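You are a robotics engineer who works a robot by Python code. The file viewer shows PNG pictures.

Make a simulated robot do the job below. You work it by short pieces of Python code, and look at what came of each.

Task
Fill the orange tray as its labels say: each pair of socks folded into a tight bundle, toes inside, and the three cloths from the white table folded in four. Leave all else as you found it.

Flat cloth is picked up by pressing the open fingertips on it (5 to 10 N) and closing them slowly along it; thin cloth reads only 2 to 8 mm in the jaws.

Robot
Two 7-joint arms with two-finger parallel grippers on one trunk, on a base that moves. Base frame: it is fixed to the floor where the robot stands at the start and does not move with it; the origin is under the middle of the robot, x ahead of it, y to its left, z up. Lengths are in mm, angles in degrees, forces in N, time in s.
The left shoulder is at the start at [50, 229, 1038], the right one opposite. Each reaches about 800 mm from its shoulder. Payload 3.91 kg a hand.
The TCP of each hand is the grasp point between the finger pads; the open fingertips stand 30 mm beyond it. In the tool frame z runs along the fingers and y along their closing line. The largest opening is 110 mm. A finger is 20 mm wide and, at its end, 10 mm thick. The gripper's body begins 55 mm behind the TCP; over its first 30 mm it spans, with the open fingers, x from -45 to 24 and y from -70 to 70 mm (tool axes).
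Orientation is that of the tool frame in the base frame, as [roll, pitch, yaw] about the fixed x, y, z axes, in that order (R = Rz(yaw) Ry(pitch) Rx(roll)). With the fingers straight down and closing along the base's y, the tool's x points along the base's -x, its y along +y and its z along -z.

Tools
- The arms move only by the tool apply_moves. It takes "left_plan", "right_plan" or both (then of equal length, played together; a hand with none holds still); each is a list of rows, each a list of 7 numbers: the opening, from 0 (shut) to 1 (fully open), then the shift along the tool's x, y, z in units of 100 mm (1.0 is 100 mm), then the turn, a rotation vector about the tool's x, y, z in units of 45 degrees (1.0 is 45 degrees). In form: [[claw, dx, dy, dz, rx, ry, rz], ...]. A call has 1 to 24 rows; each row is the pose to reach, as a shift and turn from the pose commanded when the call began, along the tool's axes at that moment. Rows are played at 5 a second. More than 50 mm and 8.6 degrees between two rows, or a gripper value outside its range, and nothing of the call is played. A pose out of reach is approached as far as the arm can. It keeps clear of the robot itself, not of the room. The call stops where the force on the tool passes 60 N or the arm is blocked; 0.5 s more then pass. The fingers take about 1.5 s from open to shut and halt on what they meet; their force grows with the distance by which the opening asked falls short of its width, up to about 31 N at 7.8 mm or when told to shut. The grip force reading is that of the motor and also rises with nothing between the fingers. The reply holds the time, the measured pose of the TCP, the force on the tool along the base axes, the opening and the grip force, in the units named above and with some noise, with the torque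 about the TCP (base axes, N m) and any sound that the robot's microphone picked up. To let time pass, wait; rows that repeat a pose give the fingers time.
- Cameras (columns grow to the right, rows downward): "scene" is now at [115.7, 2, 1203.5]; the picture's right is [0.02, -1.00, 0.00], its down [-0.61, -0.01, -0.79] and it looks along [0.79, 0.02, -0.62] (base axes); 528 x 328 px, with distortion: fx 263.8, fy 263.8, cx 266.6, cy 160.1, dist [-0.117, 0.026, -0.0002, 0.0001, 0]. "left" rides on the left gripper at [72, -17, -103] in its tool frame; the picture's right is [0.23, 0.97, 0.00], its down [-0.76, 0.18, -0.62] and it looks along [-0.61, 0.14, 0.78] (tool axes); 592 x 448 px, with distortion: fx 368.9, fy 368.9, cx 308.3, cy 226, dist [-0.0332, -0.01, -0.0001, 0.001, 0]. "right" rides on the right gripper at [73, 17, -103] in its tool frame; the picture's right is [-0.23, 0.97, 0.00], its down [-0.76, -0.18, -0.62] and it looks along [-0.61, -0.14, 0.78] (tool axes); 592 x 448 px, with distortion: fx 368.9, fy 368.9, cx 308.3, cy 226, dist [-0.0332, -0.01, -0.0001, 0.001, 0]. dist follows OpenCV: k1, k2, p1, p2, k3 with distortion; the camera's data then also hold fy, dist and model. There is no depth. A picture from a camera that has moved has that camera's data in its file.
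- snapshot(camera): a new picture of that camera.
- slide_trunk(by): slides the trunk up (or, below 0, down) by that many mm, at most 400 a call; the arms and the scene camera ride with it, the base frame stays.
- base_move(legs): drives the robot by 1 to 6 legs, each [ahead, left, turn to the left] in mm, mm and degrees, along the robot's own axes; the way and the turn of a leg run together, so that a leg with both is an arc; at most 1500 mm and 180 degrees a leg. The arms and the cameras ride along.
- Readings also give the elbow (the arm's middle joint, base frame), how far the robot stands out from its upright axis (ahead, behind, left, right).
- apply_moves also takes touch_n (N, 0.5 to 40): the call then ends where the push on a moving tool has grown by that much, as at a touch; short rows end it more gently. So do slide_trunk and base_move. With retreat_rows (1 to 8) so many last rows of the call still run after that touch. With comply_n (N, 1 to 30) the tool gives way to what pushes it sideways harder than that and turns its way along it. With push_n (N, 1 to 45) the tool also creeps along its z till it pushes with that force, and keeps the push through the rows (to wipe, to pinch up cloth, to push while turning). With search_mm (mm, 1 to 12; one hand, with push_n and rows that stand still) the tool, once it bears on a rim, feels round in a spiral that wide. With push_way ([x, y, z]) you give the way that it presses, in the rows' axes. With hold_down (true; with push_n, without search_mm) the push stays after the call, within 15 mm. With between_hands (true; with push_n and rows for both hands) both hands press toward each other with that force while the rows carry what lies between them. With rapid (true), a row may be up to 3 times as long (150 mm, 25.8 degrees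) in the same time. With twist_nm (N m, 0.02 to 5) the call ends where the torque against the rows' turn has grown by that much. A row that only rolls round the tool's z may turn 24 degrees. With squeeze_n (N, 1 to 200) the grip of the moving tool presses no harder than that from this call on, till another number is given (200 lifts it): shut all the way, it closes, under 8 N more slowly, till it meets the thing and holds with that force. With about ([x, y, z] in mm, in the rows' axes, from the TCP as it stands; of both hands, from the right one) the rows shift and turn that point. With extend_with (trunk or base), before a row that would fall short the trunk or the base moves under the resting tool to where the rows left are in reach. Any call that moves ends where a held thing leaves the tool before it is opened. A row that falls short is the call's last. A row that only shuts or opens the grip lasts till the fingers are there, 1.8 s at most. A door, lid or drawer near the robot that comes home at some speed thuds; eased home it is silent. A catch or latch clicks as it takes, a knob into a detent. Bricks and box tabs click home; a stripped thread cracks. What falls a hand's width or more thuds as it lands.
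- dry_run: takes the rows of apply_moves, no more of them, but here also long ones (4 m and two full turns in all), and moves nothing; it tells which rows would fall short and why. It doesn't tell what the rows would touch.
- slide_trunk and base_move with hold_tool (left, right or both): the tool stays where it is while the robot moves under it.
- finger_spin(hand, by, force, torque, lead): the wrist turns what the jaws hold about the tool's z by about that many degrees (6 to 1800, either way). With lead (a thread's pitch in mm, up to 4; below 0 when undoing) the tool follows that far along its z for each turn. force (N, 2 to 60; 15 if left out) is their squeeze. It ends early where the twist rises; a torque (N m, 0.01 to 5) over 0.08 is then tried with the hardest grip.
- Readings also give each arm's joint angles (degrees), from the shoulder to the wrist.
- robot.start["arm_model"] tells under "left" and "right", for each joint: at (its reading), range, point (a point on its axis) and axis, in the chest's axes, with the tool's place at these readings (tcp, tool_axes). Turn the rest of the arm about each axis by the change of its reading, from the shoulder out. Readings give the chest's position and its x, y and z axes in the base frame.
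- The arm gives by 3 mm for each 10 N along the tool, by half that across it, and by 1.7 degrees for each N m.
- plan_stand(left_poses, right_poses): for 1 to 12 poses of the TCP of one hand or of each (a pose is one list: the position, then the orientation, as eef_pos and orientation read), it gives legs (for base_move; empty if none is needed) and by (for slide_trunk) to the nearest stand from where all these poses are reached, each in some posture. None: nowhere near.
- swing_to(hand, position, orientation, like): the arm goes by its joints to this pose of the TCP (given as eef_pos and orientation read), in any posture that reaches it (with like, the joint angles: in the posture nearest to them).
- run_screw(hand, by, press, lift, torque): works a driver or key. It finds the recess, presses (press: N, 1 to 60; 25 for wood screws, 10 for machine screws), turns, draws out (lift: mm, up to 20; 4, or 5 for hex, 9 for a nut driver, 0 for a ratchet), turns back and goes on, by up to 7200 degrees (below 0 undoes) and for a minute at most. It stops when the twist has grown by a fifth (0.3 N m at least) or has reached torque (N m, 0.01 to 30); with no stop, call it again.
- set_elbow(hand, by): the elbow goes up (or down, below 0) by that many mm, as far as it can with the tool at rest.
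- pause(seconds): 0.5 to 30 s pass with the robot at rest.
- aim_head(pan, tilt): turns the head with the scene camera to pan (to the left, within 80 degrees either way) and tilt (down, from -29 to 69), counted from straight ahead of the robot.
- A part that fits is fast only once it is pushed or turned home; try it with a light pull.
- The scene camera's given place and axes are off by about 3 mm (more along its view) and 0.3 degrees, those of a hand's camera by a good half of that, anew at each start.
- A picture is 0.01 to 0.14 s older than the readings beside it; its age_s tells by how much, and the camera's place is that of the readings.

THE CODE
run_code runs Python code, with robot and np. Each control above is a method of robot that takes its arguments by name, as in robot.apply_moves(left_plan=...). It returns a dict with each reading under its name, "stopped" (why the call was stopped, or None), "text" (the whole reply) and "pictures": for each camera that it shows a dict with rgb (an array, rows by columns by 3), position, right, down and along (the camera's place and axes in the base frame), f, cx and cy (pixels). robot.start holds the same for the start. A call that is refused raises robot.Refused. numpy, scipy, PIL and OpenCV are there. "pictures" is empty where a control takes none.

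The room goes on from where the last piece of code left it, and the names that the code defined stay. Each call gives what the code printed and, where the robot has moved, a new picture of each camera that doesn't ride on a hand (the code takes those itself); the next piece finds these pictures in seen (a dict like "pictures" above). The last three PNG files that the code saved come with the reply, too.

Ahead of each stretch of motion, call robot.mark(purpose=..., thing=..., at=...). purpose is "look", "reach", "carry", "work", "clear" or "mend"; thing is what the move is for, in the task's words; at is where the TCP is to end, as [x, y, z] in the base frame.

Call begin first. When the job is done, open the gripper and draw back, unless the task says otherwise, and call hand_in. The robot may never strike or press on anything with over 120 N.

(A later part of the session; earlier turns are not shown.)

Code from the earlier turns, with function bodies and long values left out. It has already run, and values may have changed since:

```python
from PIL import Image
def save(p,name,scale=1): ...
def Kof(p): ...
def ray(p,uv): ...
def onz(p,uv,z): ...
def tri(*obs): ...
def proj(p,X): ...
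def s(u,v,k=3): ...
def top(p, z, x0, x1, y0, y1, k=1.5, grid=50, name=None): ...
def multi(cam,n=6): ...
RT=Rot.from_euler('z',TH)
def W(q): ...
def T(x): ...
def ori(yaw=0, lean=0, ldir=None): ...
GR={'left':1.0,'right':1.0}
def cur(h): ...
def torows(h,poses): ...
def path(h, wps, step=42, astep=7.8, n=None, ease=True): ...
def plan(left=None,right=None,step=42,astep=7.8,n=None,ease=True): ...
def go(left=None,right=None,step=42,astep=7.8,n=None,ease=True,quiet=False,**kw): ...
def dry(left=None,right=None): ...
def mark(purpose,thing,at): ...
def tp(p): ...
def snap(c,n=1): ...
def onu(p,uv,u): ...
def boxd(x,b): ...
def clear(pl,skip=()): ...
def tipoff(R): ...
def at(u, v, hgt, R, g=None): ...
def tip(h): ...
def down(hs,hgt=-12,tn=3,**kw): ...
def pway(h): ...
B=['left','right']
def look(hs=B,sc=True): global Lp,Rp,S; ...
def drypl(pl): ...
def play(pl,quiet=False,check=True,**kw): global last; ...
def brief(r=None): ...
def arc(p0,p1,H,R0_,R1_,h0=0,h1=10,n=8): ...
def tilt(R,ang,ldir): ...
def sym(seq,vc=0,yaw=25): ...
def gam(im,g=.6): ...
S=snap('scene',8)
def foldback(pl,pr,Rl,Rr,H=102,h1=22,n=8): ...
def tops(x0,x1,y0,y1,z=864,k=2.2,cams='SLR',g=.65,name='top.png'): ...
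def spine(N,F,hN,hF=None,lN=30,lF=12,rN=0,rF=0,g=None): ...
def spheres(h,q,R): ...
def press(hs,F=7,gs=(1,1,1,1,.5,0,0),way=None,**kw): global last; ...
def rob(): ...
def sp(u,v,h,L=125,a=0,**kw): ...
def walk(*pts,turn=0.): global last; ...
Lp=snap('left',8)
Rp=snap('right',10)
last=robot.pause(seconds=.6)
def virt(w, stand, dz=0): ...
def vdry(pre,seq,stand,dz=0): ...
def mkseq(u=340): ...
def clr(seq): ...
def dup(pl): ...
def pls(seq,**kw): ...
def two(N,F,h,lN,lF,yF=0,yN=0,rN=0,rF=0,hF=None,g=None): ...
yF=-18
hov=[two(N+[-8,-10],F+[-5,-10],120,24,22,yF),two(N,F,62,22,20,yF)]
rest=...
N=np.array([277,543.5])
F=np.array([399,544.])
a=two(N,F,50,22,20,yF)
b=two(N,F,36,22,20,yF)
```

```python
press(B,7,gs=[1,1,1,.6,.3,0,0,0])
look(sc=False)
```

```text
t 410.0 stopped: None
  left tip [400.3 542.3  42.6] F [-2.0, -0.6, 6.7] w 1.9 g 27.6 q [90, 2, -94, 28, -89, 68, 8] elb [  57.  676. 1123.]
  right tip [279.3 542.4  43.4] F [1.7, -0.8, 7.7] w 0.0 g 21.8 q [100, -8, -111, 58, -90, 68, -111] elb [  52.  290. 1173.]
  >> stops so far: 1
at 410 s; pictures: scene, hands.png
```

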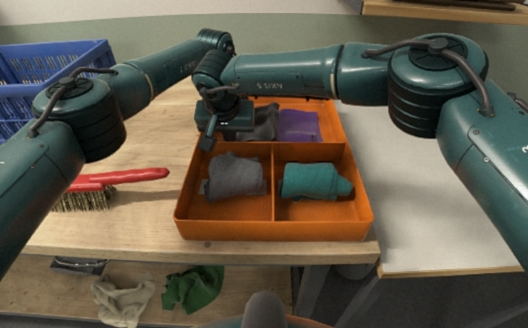

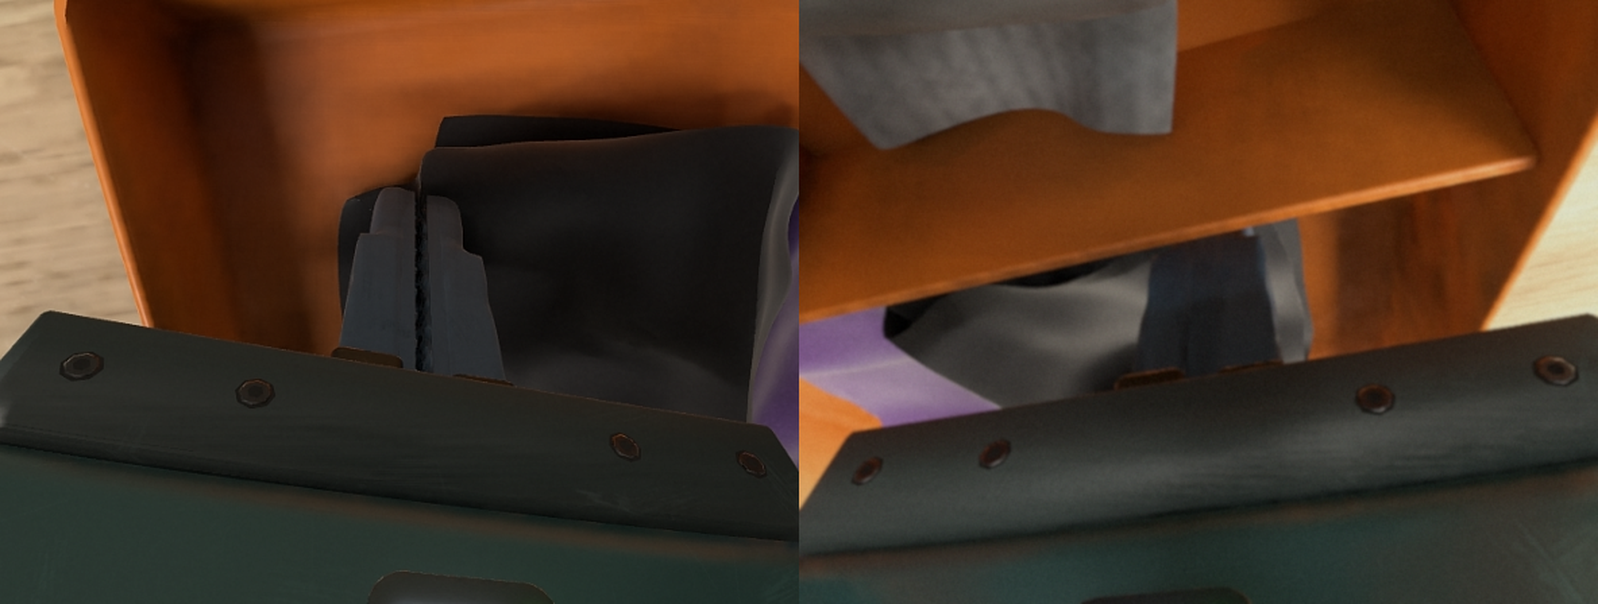

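```python
Rr=cur('right')[1]
mark('mend','black cloth',cur('right')[0]+[0,0,20])
go(None,[at(279,542.5,50,Rr,0),at(283,544,66,Rr,.24)],step=10)
look(sc=False)
tops(240,450,480,610,z=907,k=3.6,cams='LR',g=.55)
```

```text
t 411.9 stopped: None
  left tip [400.9 542.8  42.3] F [-1.3, -0.6, 7.3] w 1.9 g 27.9 q [90, 2, -94, 28, -89, 68, 8] elb [  57.  676. 1123.]
  right tip [283.5 544.   61.8] F [0.7, -0.3, 0.0] w 26.2 g 0.0 q [102, -8, -110, 56, -89, 69, -113] elb [  50.  294. 1180.]
  >> stops so far: 1
at 412 s; pictures: scene, hands.png, top.png
```

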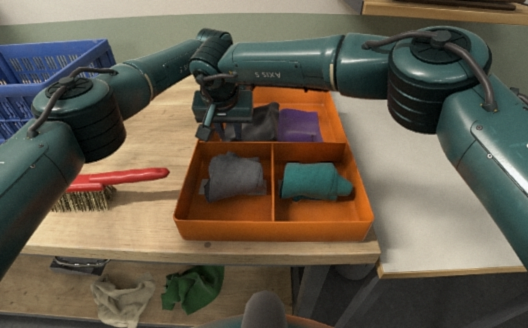

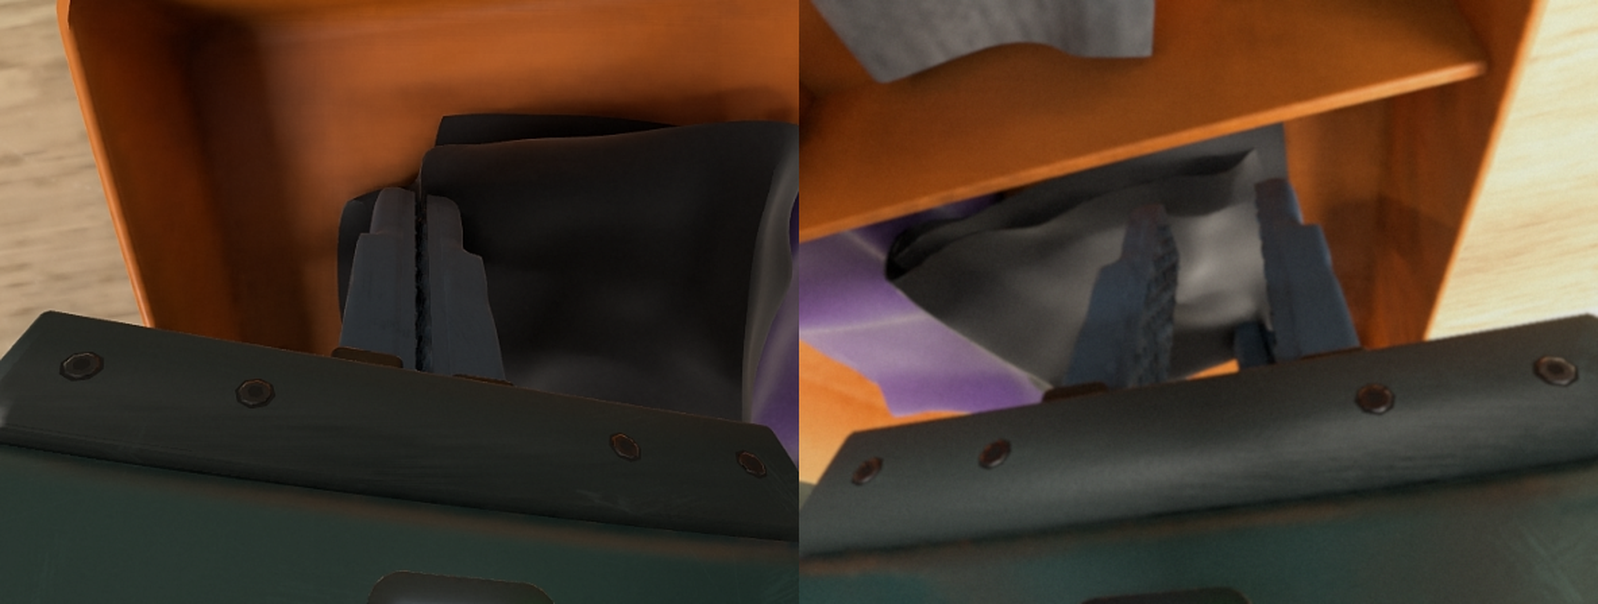

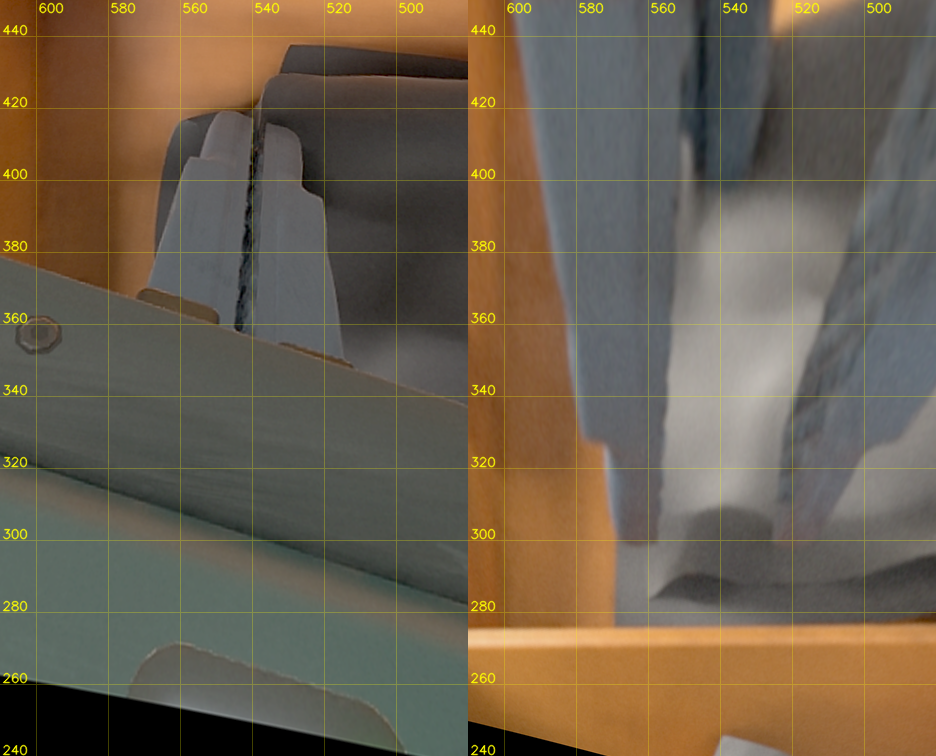

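```python
tq0=np.array(last['right_wrist_torque']);f0=np.array(last['right_force'])
N=np.array([288,552.5])
_,a=two(N,F,50,22,20,yF,rN=-2.2,g=.22); _,b=two(N,F,36,22,20,yF,rN=-2.2,g=.22)
mark('mend','black cloth',a[0])
go(None,[a,b],step=5,ease=False,touch_n=3,quiet=True)
press(['right'],8,gs=[1,1,1,1])
def bal(h):
    tq=RT.inv().apply(np.array(last[h+'_wrist_torque'])-tq0); f=RT.inv().apply(np.array(last[h+'_force'])-f0)
    # lever of the normal force along v (mm), fingertips 30 mm under the TCP
    print(tq.round(3),f.round(2),'lever v',round((tq[0]*1000-f[1]*31)/f[2],1))
bal('right')
```

```text
Traceback (most recent call last):
  File "code129", line 5, in <module>
    go(None,[a,b],step=5,ease=False,touch_n=3,quiet=True)
    ~~^^^^^^^^^^^^^^^^^^^^^^^^^^^^^^^^^^^^^^^^^^^^^^^^^^^
  File "code5", line 62, in go
    return play(plan(left,right,step,astep,n,ease),quiet=quiet,**kw)
  File "code20", line 9, in play
    if 'every row is in reach' not in t: raise Exception(t)
                                         ^^^^^^^^^^^^^^^^^^
Exception: right hand would fall short: row 1, 2, 3, 4, 5, 6 (row 1: the arm would meet the other arm; short by 4.0 mm and 1.0 degrees; the last pose is in reach with the trunk moved by 50.0 mm; with extend_with the robot looks for a place from which the rows are in reach)
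at 412 s; pictures: scene
```

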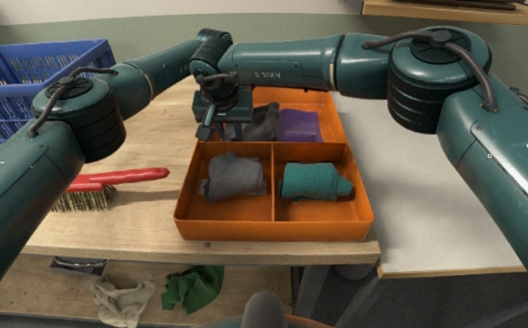

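```python
for lN,yN in [(24,10),(24,16),(25,16),(23,20)]:
    _,a=two(N,F,50,lN,20,yF,yN=yN,rN=-2.2,g=.22); _,b=two(N,F,42,lN,20,yF,yN=yN,rN=-2.2,g=.22)
    print(lN,yN); dup(plan(None,[a,b],step=5))
```

```text
24 10
{'r:socks': (7, 5), 'r:trayL': (9, 5), 'hands': (10, 0)} every row is in reach
24 16
{'r:socks': (6, 5), 'r:trayL': (9, 5), 'hands': (10, 0)} every row is in reach
25 16
{'r:socks': (5, 5), 'r:trayL': (8, 5), 'hands': (10, 0)} every row is in reach
23 20
{'r:socks': (6, 5), 'r:trayL': (10, 5), 'hands': (10, 1)} every row is in reach
at 412 s; pictures: scene
```

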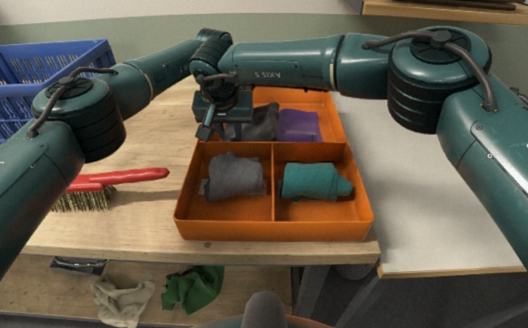

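```python
_,a=two(N,F,51,24,20,yF,yN=10,rN=-2.2,g=.22); _,b=two(N,F,37,24,20,yF,yN=10,rN=-2.2,g=.22)
mark('mend','black cloth',a[0])
go(None,[a,b],step=5,ease=False,touch_n=3,quiet=True)
press(['right'],8,gs=[1,1,1,1])
def bal(h):
    tq=RT.inv().apply(np.array(last[h+'_wrist_torque'])-tq0); f=RT.inv().apply(np.array(last[h+'_force'])-f0)
    print(tq.round(3),f.round(2),'lever v',round((tq[0]*1000-f[1]*31)/f[2],1))
bal('right')
```

```text
t 414.7 stopped: None
  left tip [401.  542.5  43.1] F [-0.2, 0.2, 1.0] w 1.9 g 27.7 q [90, 2, -94, 28, -89, 67, 9] elb [  58.  677. 1124.]
  right tip [288.4 553.   44.1] F [0.3, -0.5, 9.3] w 23.2 g 0.1 q [99, -9, -110, 56, -91, 65, -122] elb [  51.  297. 1168.]
  >> stops so far: 1
[-0.078 -0.021  0.01 ] [-0.44 -0.09  9.3 ] lever v -8.1
at 415 s; pictures: scene
```

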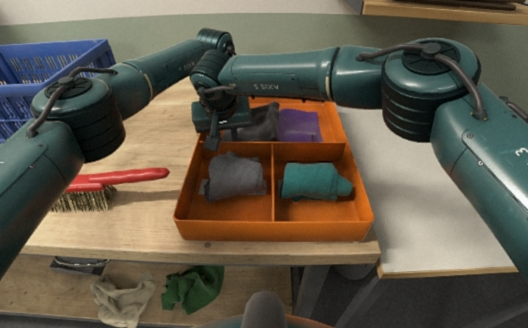

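```python
Rr=cur('right')[1]; rv=((Rr.inv()*tilt(Rr,-1.0,90)).as_rotvec(degrees=True)/45).tolist(); g=GR['right']
rows=[[g*x,0,0,0,*rv] for x in (1,1,1,1,.66,.33,0,0,0)]
last=robot.apply_moves(right_plan=rows,push_n=9,push_way=pway('right')); GR['right']=0; brief(); bal('right'); look(['right'],sc=False)
```

```text
t 421.9 stopped: None
  left tip [401.  542.4  43.1] F [-0.3, -0.1, 0.8] w 1.9 g 27.6 q [90, 2, -94, 28, -89, 68, 9] elb [  58.  677. 1124.]
  right tip [287.4 552.6  44.1] F [0.9, 0.0, 8.7] w 0.0 g 4.9 q [99, -10, -111, 55, -91, 66, -123] elb [  50.  299. 1168.]
  >> stops so far: 1
[-0.012 -0.007  0.01 ] [0.27 0.24 8.7 ] lever v -2.3
at 422 s; pictures: scene, hands.png
```

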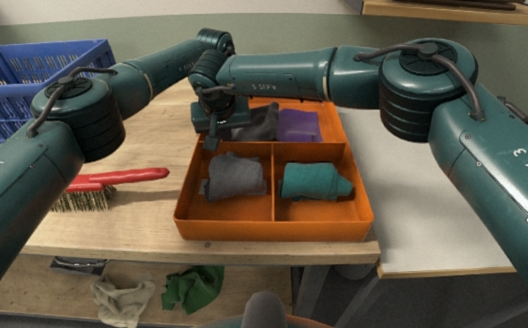

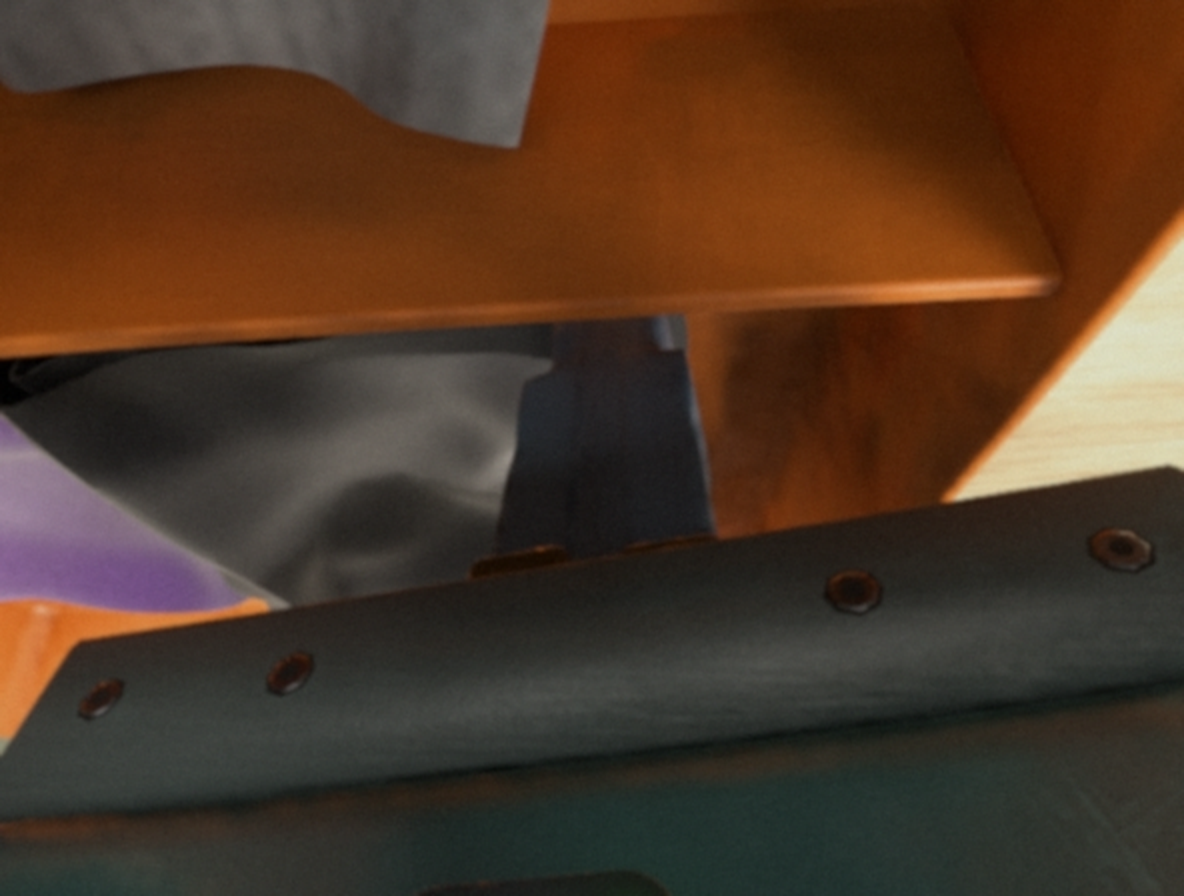

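```python
Rr=two(N,F,51,24,20,yF,yN=10,rN=-1)[1][1]
go(None,[at(287,552.5,50,cur('right')[1],0),at(286,546,74,Rr,.36)],step=10)
look(sc=False)
tops(240,450,460,610,z=907,k=3.6,cams='LR',g=.55)
```

```text
t 423.2 stopped: None
  left tip [401.3 542.4  43. ] F [-0.4, -0.3, 1.4] w 1.9 g 27.8 q [90, 2, -94, 28, -89, 68, 9] elb [  58.  677. 1124.]
  right tip [286.2 546.5  68.7] F [0.6, -0.2, 0.1] w 39.9 g 0.1 q [102, -6, -109, 59, -90, 67, -122] elb [  51.  283. 1183.]
  >> stops so far: 1
at 423 s; pictures: scene, hands.png, top.png
```

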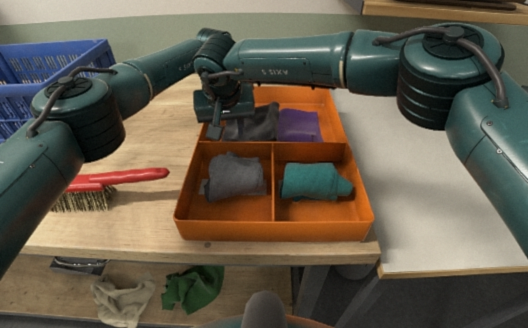

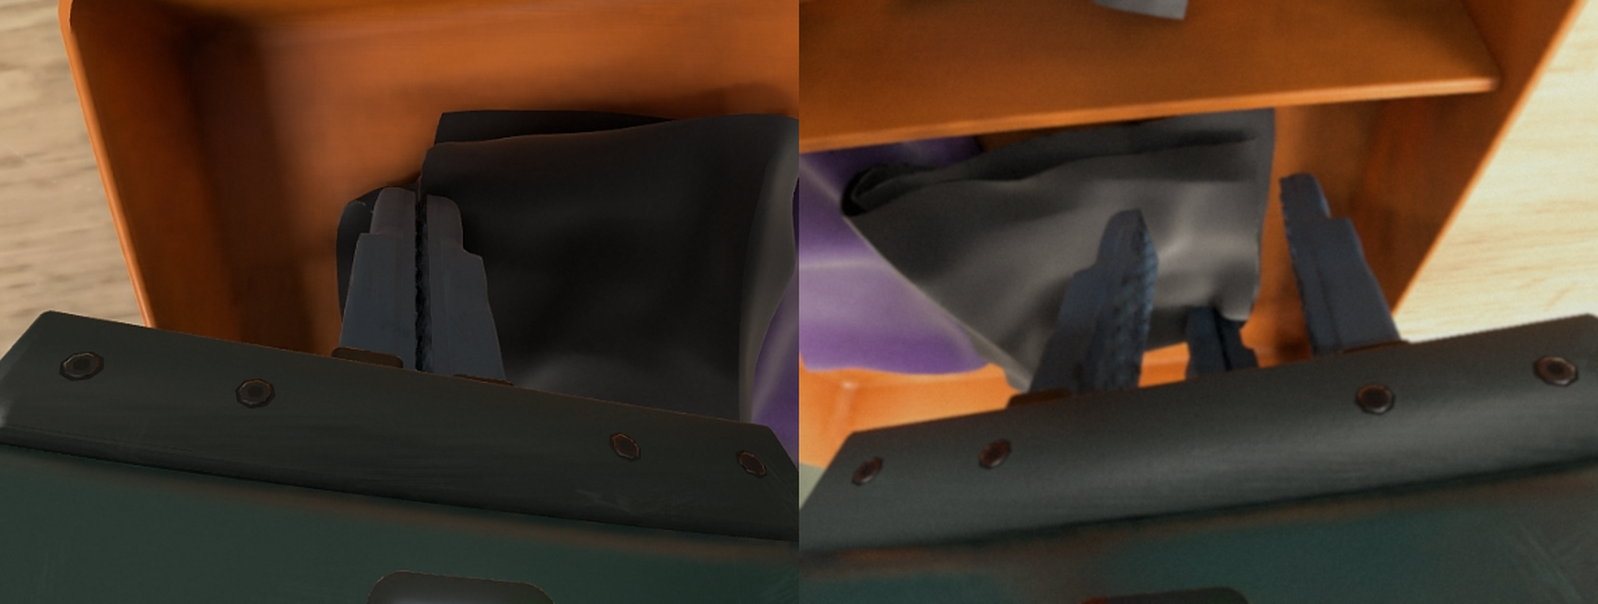

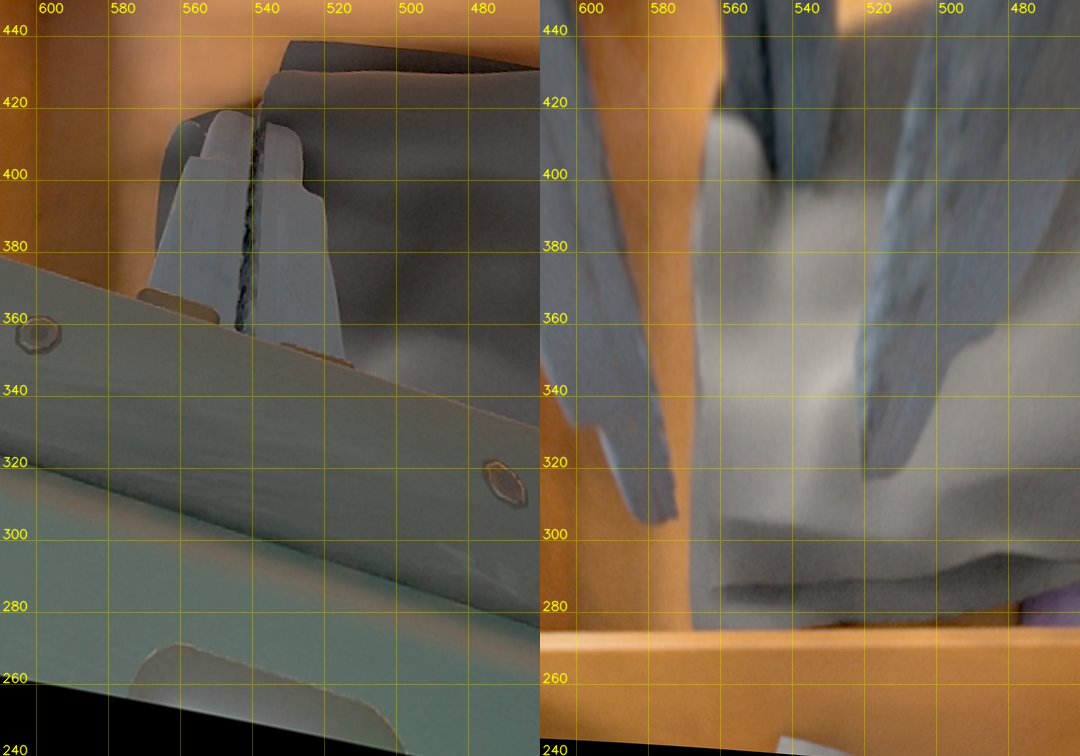

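```python
tq0=np.array(last['right_wrist_torque']);f0=np.array(last['right_force'])
N=np.array([284.5,538])
_,a=two(N,F,52,23.5,20,yF,yN=8,rN=-.6,g=.30); _,b=two(N,F,37,23.5,20,yF,yN=8,rN=-.6,g=.30)
mark('mend','black cloth',a[0])
go(None,[a,b],step=5,ease=False,touch_n=3,quiet=True)
press(['right'],8,gs=[1,1,1,1]); bal('right')
```

```text
t 426.4 stopped: None
  left tip [401.  542.6  43.2] F [-0.2, 0.2, 0.4] w 1.9 g 27.1 q [90, 2, -94, 28, -89, 68, 9] elb [  57.  677. 1124.]
  right tip [284.8 537.4  43.6] F [0.7, 0.2, 7.2] w 33.1 g 0.0 q [100, -5, -110, 61, -92, 65, -118] elb [  54.  276. 1173.]
  >> stops so far: 1
[-0.138 -0.016 -0.01 ] [0.2  0.36 7.1 ] lever v -21.1
at 426 s; pictures: scene
```

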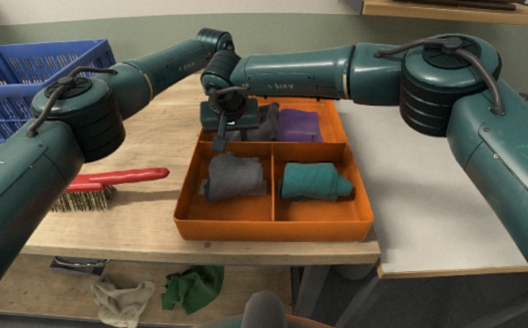

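```python
Rr=cur('right')[1]; rv=((Rr.inv()*tilt(Rr,-2.0,90)).as_rotvec(degrees=True)/45).tolist(); g=GR['right']
last=robot.apply_moves(right_plan=[[g,0,0,0,*rv]]*4,push_n=9,push_way=pway('right')); brief(); bal('right')
```

```text
t 427.4 stopped: None
  left tip [401.1 542.8  42.9] F [-0.1, 0.1, 0.1] w 1.9 g 28.4 q [90, 2, -94, 28, -89, 68, 9] elb [  57.  677. 1124.]
  right tip [284.6 537.5  43.8] F [1.2, 0.6, 9.1] w 33.1 g 0.2 q [100, -6, -111, 60, -92, 66, -118] elb [  53.  282. 1173.]
  >> stops so far: 1
[ 0.194 -0.009 -0.01 ] [0.78 0.62 9.  ] lever v 19.4
at 427 s; pictures: scene
```

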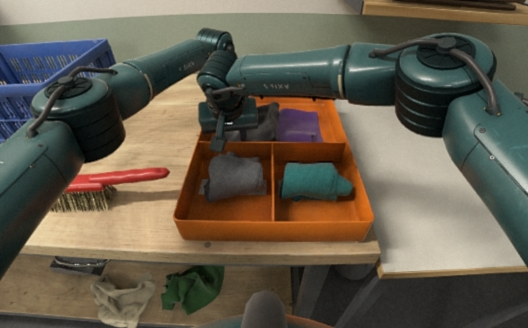

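```python
Rr=cur('right')[1]; rv=((Rr.inv()*tilt(Rr,0.9,90)).as_rotvec(degrees=True)/45).tolist(); g=GR['right']
last=robot.apply_moves(right_plan=[[g*x,0,0,0,*rv] for x in (1,1,1,.5,0,0,0)],push_n=9,push_way=pway('right')); GR['right']=0; brief(); bal('right'); look(['right'],sc=False)
```

```text
t 429.8 stopped: None
  left tip [401.  542.7  43. ] F [-0.5, 0.1, 0.0] w 1.9 g 27.9 q [90, 2, -94, 28, -89, 68, 9] elb [  57.  677. 1124.]
  right tip [285.4 536.4  43.7] F [1.0, -0.5, 8.9] w 2.3 g 26.1 q [100, -6, -111, 60, -92, 65, -118] elb [  54.  279. 1173.]
  >> stops so far: 1
[-0.029 -0.034 -0.01 ] [ 0.31 -0.39  8.8 ] lever v -2.0
at 430 s; pictures: scene, hands.png
```

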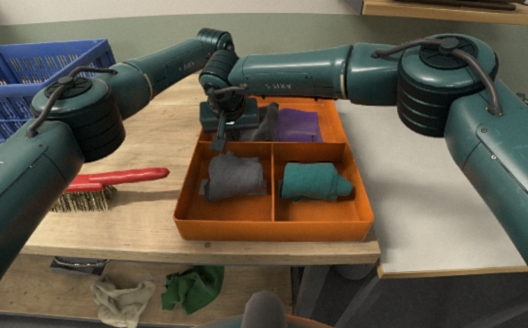

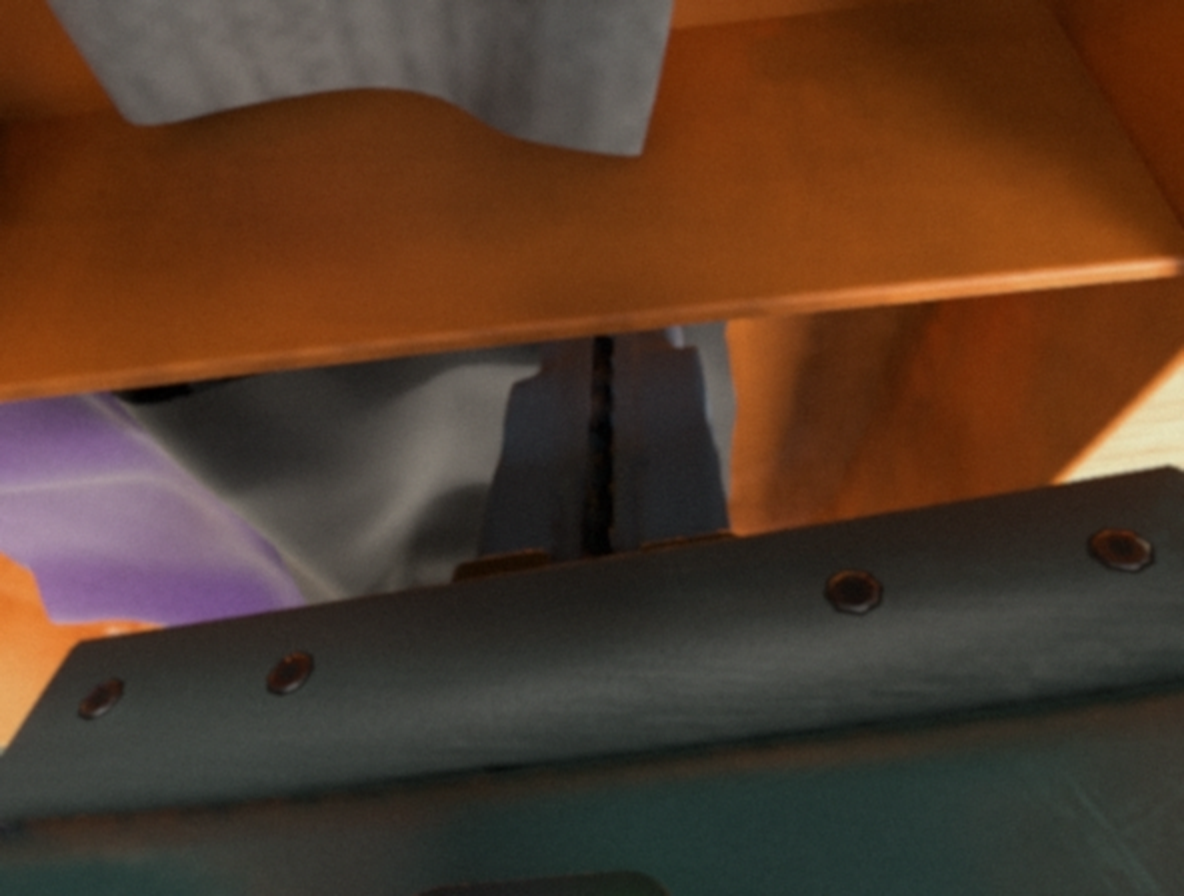

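```python
N=np.array([285,536.5]);F=np.array([401,542.5])
seq=[two(N+[-1,-4],F+[0,-4],62,24,20,yF,yN=8,rN=-1.5),two(N+[-1,-20],F+[0,-20],92,25,22,yF,yN=8,rF=6,rN=-3)]
pl=pls(seq,step=14); dup(pl)
mark('mend','black cloth',(seq[-1][0][0]+seq[-1][1][0])/2)
play(pl); look()
```

```text
{'l:trayL': (17, 0), 'l:trayB': (59, 2), 'r:socks': (15, 0), 'r:trayL': (20, 0), 'hands': (17, 4)} every row is in reach
t 432.0 stopped: None
  left tip [402.  523.   90.6] F [-1.2, -0.3, -0.6] w 1.9 g 27.4 q [93, 4, -91, 33, -87, 68, 11] elb [  57.  691. 1143.]
  right tip [282.7 517.1  87.1] F [2.0, 0.2, 0.0] w 2.3 g 26.2 q [105, -2, -109, 66, -91, 69, -119] elb [  51.  258. 1201.]
  >> stops so far: 1
at 432 s; pictures: scene, hands.png, scene.png
```

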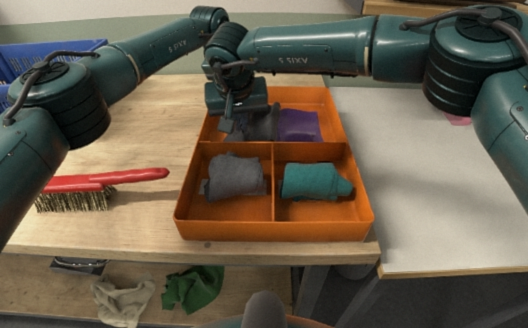

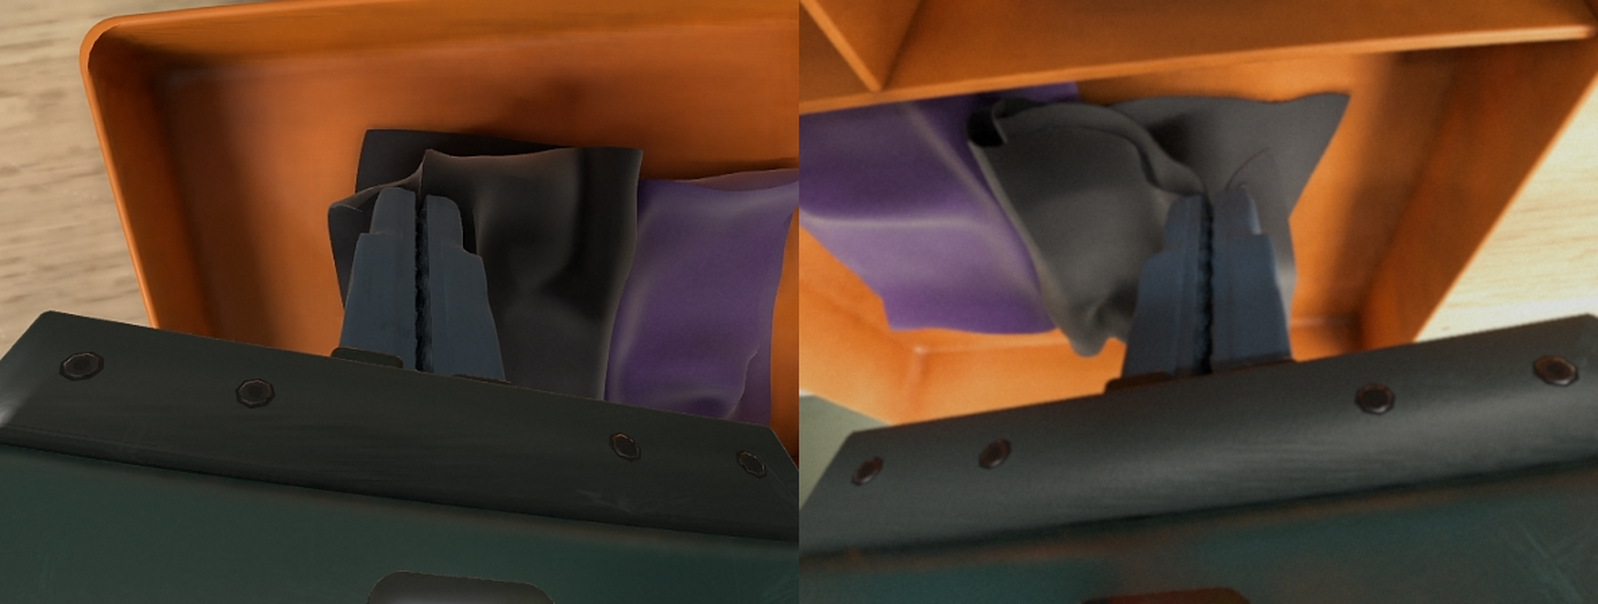

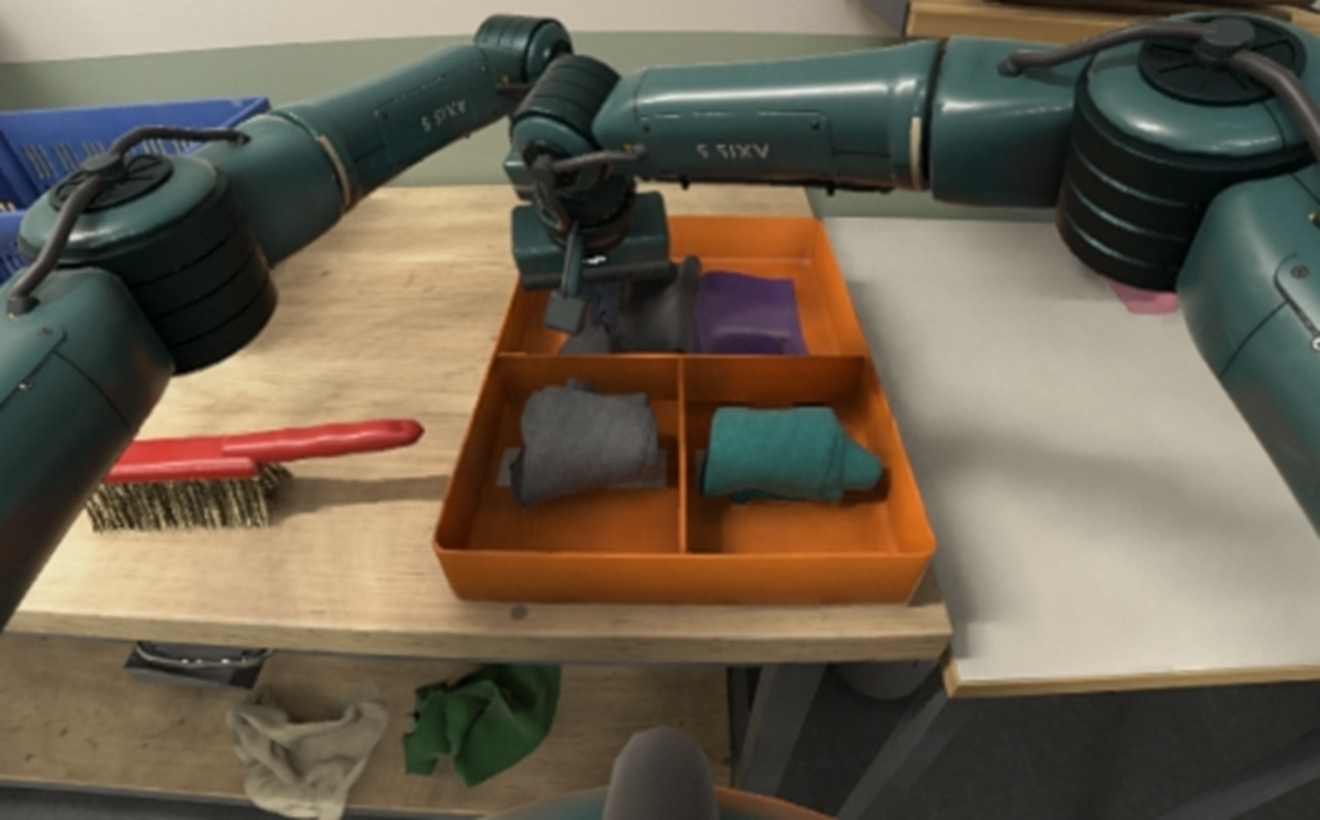

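```python
tops(240,460,400,600,z=906,k=3.2,cams='LR',g=.5)
Image.fromarray(gam(Rp['rgb'],.55)[40:290,100:460]).resize((1440,1000),Image.LANCZOS).save('crop.png')
print(onz(Rp,s(1350-799,94,k=1.35),906),onz(Lp,s(366,130,k=1.35),908))
```

```text
[285.37174057 566.14247526 906.        ] [438.77358445 527.45159204 908.        ]
at 432 s; pictures: top.png, crop.png
```

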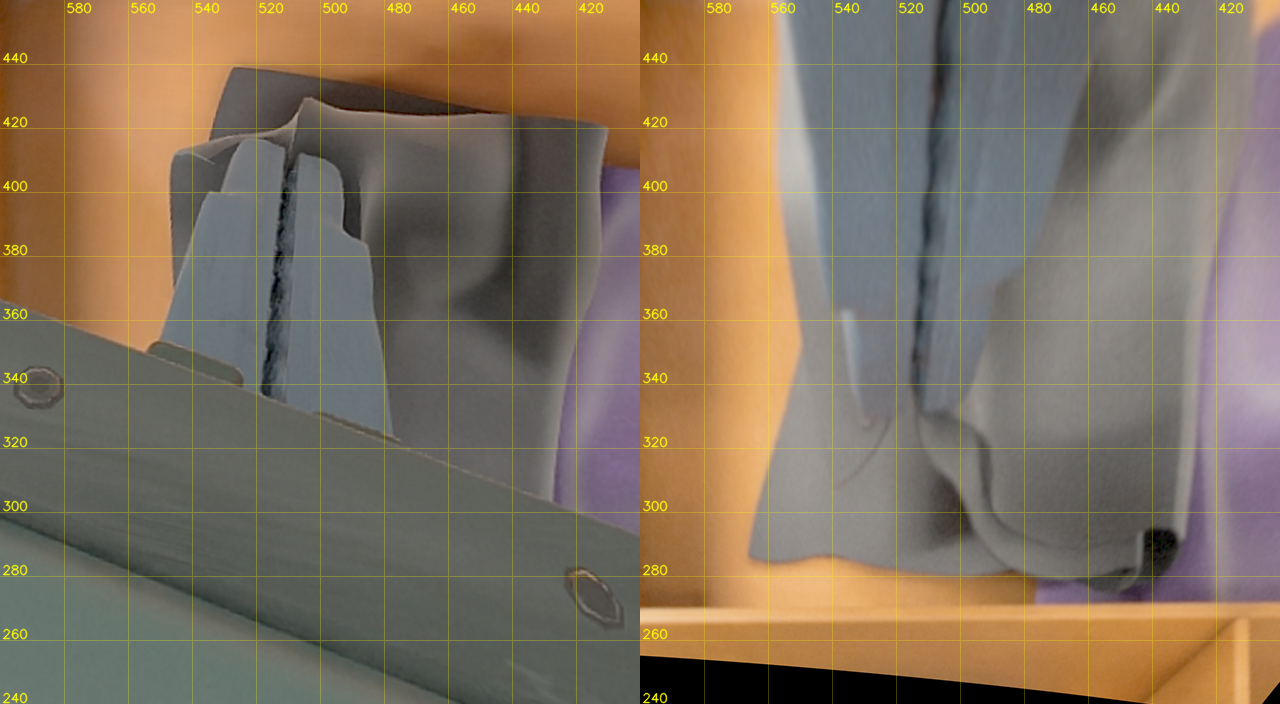

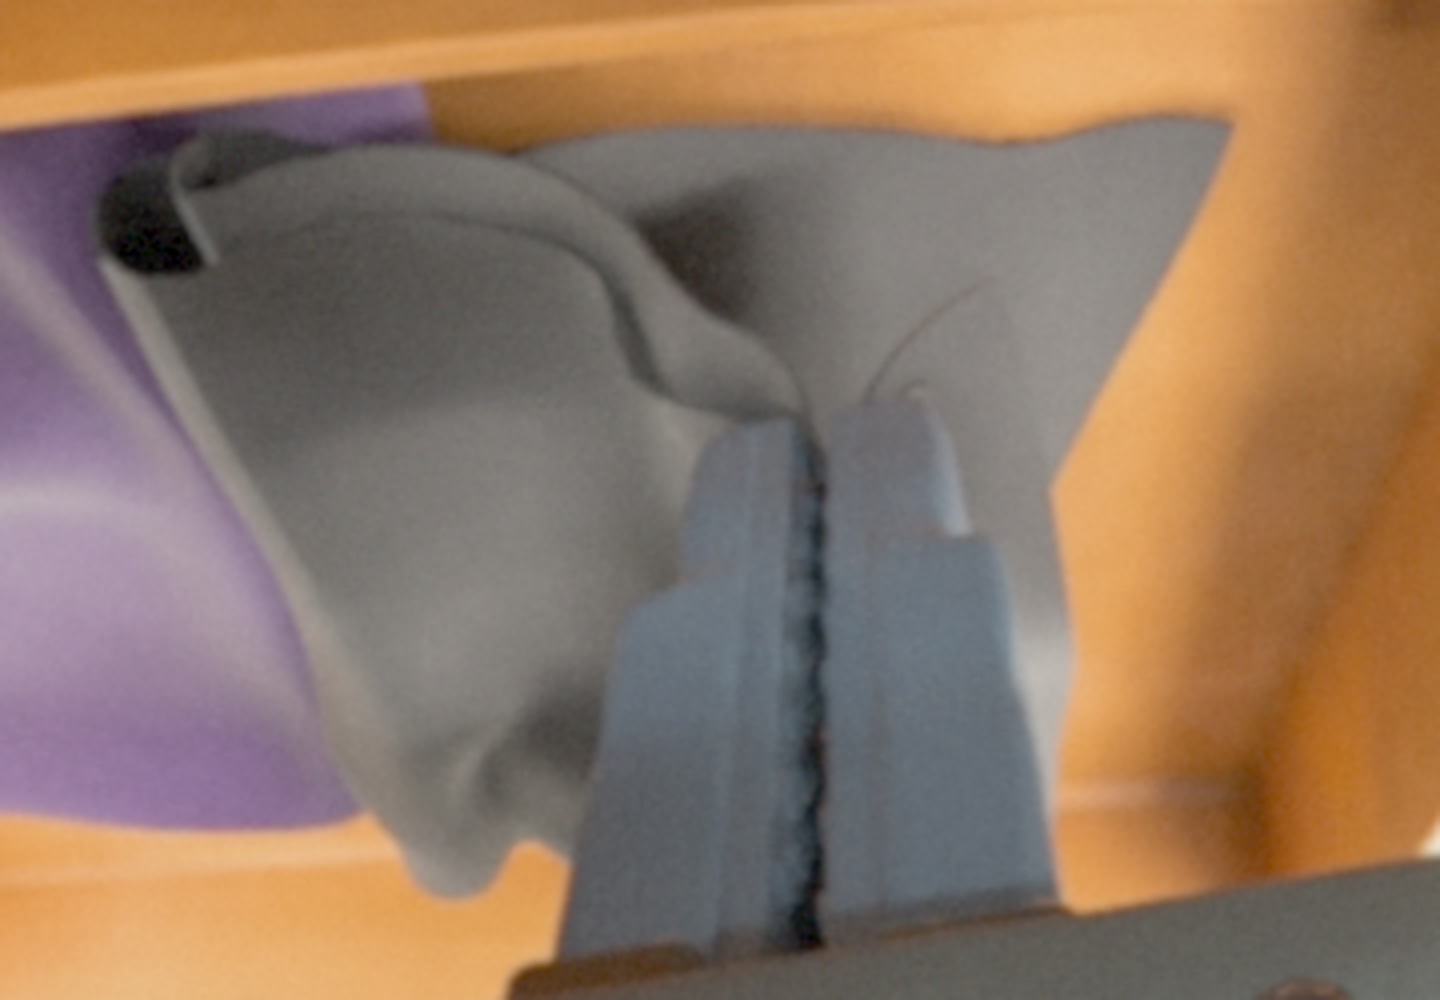

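```python
seq=[two([285,505],[402,492],122,26,24,-20,yN=8,rF=12,rN=-5),two([288,485],[402,455],132,27,26,-22,yN=8,rF=18,rN=-6,hF=142),
     two([290,505],[404,478],112,26,25,-24,yN=6,rF=12,rN=-3,hF=114),two([292,527],[407,501],84,25,23,-26,yN=5,rF=5,rN=0),two([293,537],[408,511],60,24,22,-27,yN=5,rF=1,rN=0)]
pl=pls(seq,step=20); dup(pl)
assert 'every row' in drypl(pl)
mark('mend','black cloth',(seq[-1][0][0]+seq[-1][1][0])/2)
play(pl); look(sc=False)
tops(240,460,390,600,z=908,k=3.2,cams='LR',g=.5)
```

```text
{'l:trayL': (31, 9), 'l:trayB': (52, 9), 'r:socks': (25, 9), 'r:trayL': (30, 9), 'hands': (11, 3)} left hand would fall short: row 10 (row 10: the arm would meet the other arm; short by 8.0 mm and 2.0 degrees; another posture of the arm reaches the last pose;
Traceback (most recent call last):
  File "code139", line 4, in <module>
    assert 'every row' in drypl(pl)
           ^^^^^^^^^^^^^^^^^^^^^^^^
AssertionError
at 432 s; pictures: scene
```

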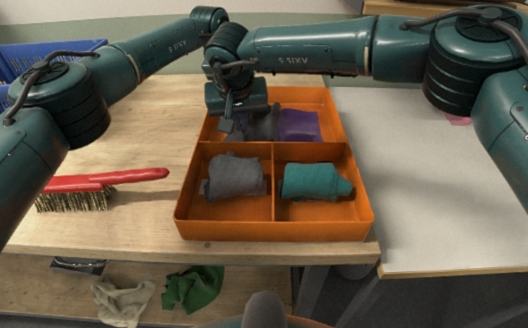

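```python
seq=[two([285,505],[402,492],122,26,24,-20,yN=8,rF=12,rN=-4),two([288,485],[402,455],132,28,26,-22,yN=8,rF=18,rN=-5,hF=142),
     two([290,505],[404,478],112,27,25,-24,yN=8,rF=14,rN=-1,hF=114),two([292,527],[407,501],84,26,23,-26,yN=8,rF=9,rN=3),two([293,537],[408,511],60,25,22,-27,yN=8,rF=6,rN=4)]
fin=two([293,538],[408,512],48,24,22,-27,yN=8,rF=6,rN=4)
dup(pls(seq+[fin],step=20))
pl=pls(seq,step=20)
assert 'every row' in drypl(pls(seq+[fin],step=20))
mark('mend','black cloth',(seq[-1][0][0]+seq[-1][1][0])/2)
play(pl); look(sc=False)
tops(240,460,390,600,z=908,k=3.2,cams='LR',g=.5)
```

```text
{'l:trayL': (11, 10), 'l:trayB': (52, 9), 'r:socks': (13, 10), 'r:trayL': (24, 10), 'hands': (12, 3)} every row is in reach
t 434.7 stopped: None
  left tip [407.  510.6  59.9] F [-1.1, 0.3, -0.4] w 1.9 g 27.7 q [90, 0, -88, 24, -85, 66, -4] elb [  57.  666. 1124.]
  right tip [292.9 537.5  60.3] F [2.0, -0.7, -0.2] w 2.3 g 26.1 q [101, -2, -108, 64, -94, 62, -116] elb [  56.  258. 1178.]
  >> stops so far: 1
at 435 s; pictures: scene, hands.png, top.png
```

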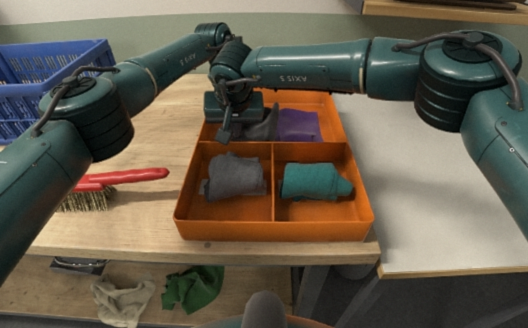

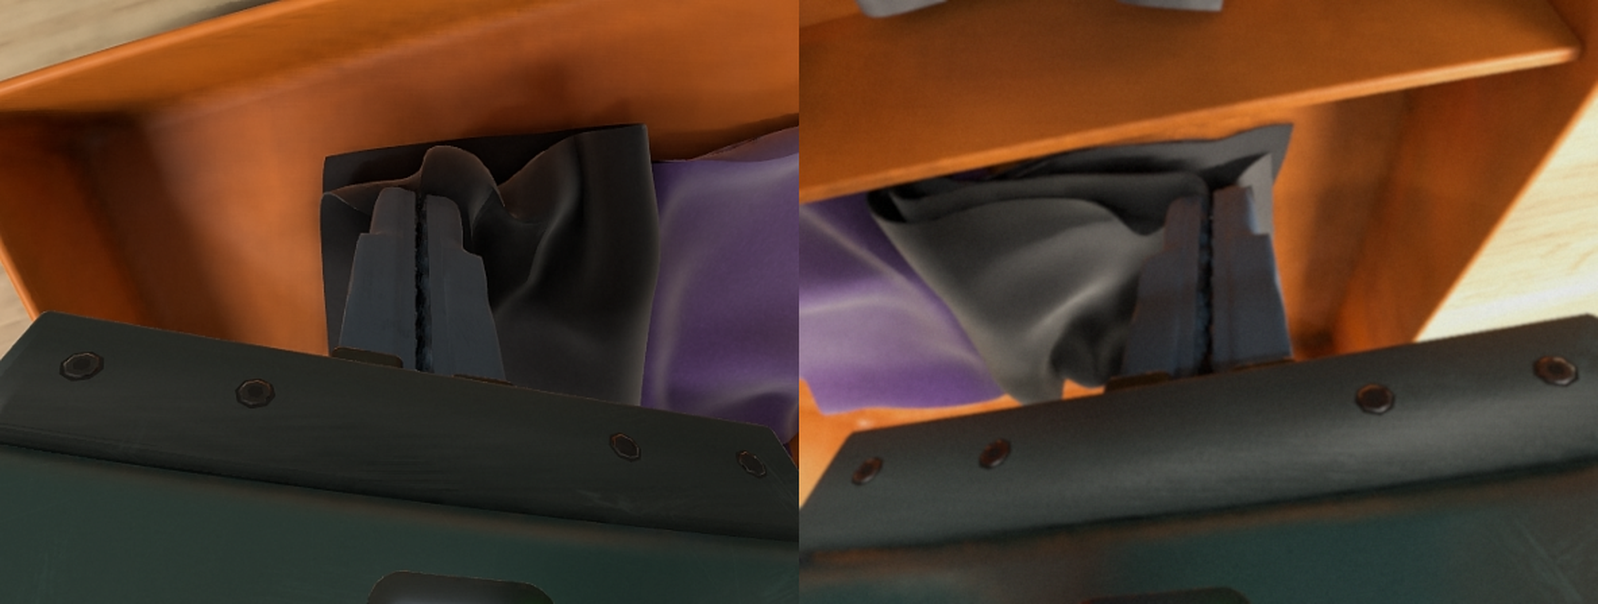

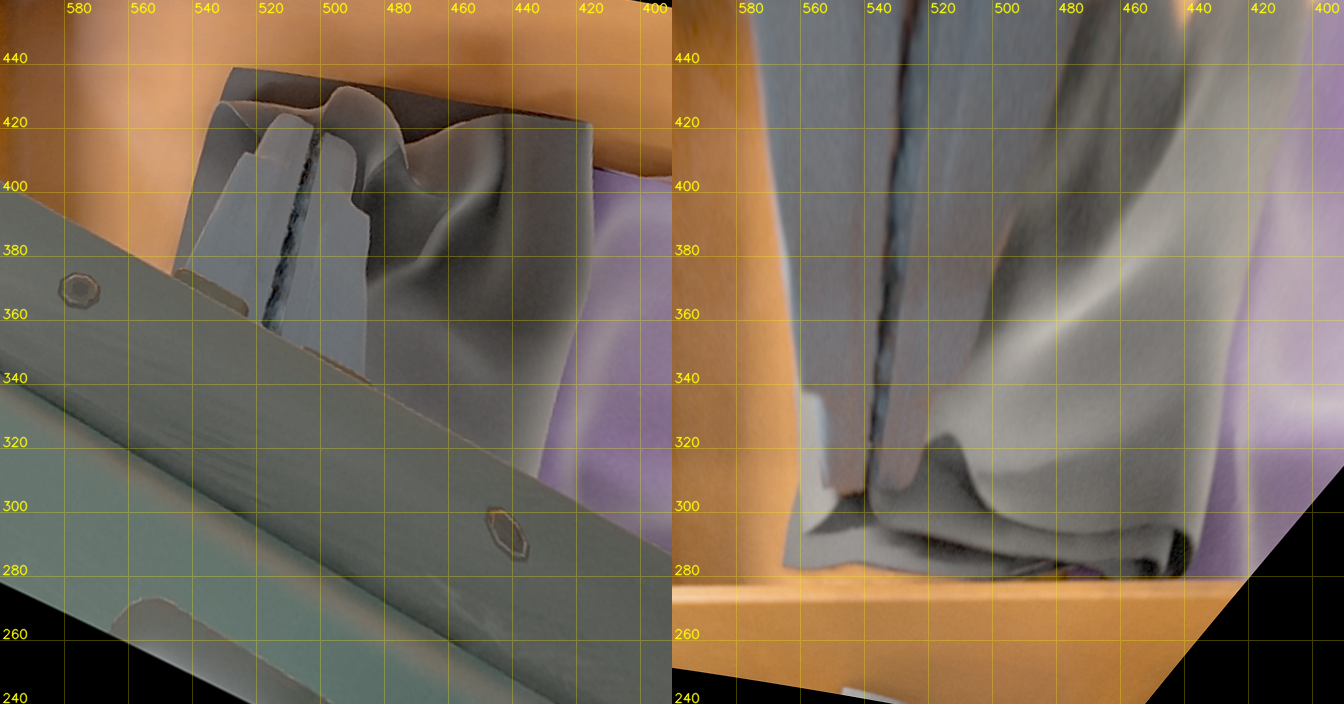

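```python
fin=two([293,539],[408,517],49,24,22,-27,yN=8,rF=6,rN=4)
mark('mend','black cloth',(fin[0][0]+fin[1][0])/2)
play(pls([fin],step=7),touch_n=4,quiet=True)
mark('clear','black cloth',[280,500,1060])
go([(None,None,.22)],[(None,None,.22)],quiet=True)
seq=[two([290,539],[408,517],85,25,22,-27,yN=8,rF=6,rN=4),two([205,470],[335,500],190,27,22,-18,yN=-10,rF=3,rN=4)]
pl=pls(seq,step=30); dup(pl)
play(pl); look(sc=False)
tops(220,480,300,620,z=910,k=1.7,cams='SLR',g=.6)
```

```text
{'l:trayL': (22, 0), 'l:trayB': (52, 0), 'r:socks': (28, 0), 'r:trayL': (37, 0), 'hands': (12, 0)} every row is in reach
t 438.3 stopped: None
  left tip [335.5 500.7 191. ] F [0.1, 0.2, -0.7] w 23.9 g 0.0 q [105, 12, -90, 57, -87, 78, 28] elb [  44.  731. 1204.]
  right tip [204.7 468.6 189.8] F [0.9, -0.2, -0.1] w 24.3 g 0.1 q [120, 12, -104, 92, -87, 78, -90] elb [  19.  185. 1277.]
  >> stops so far: 1
at 438 s; pictures: scene, hands.png, top.png
```

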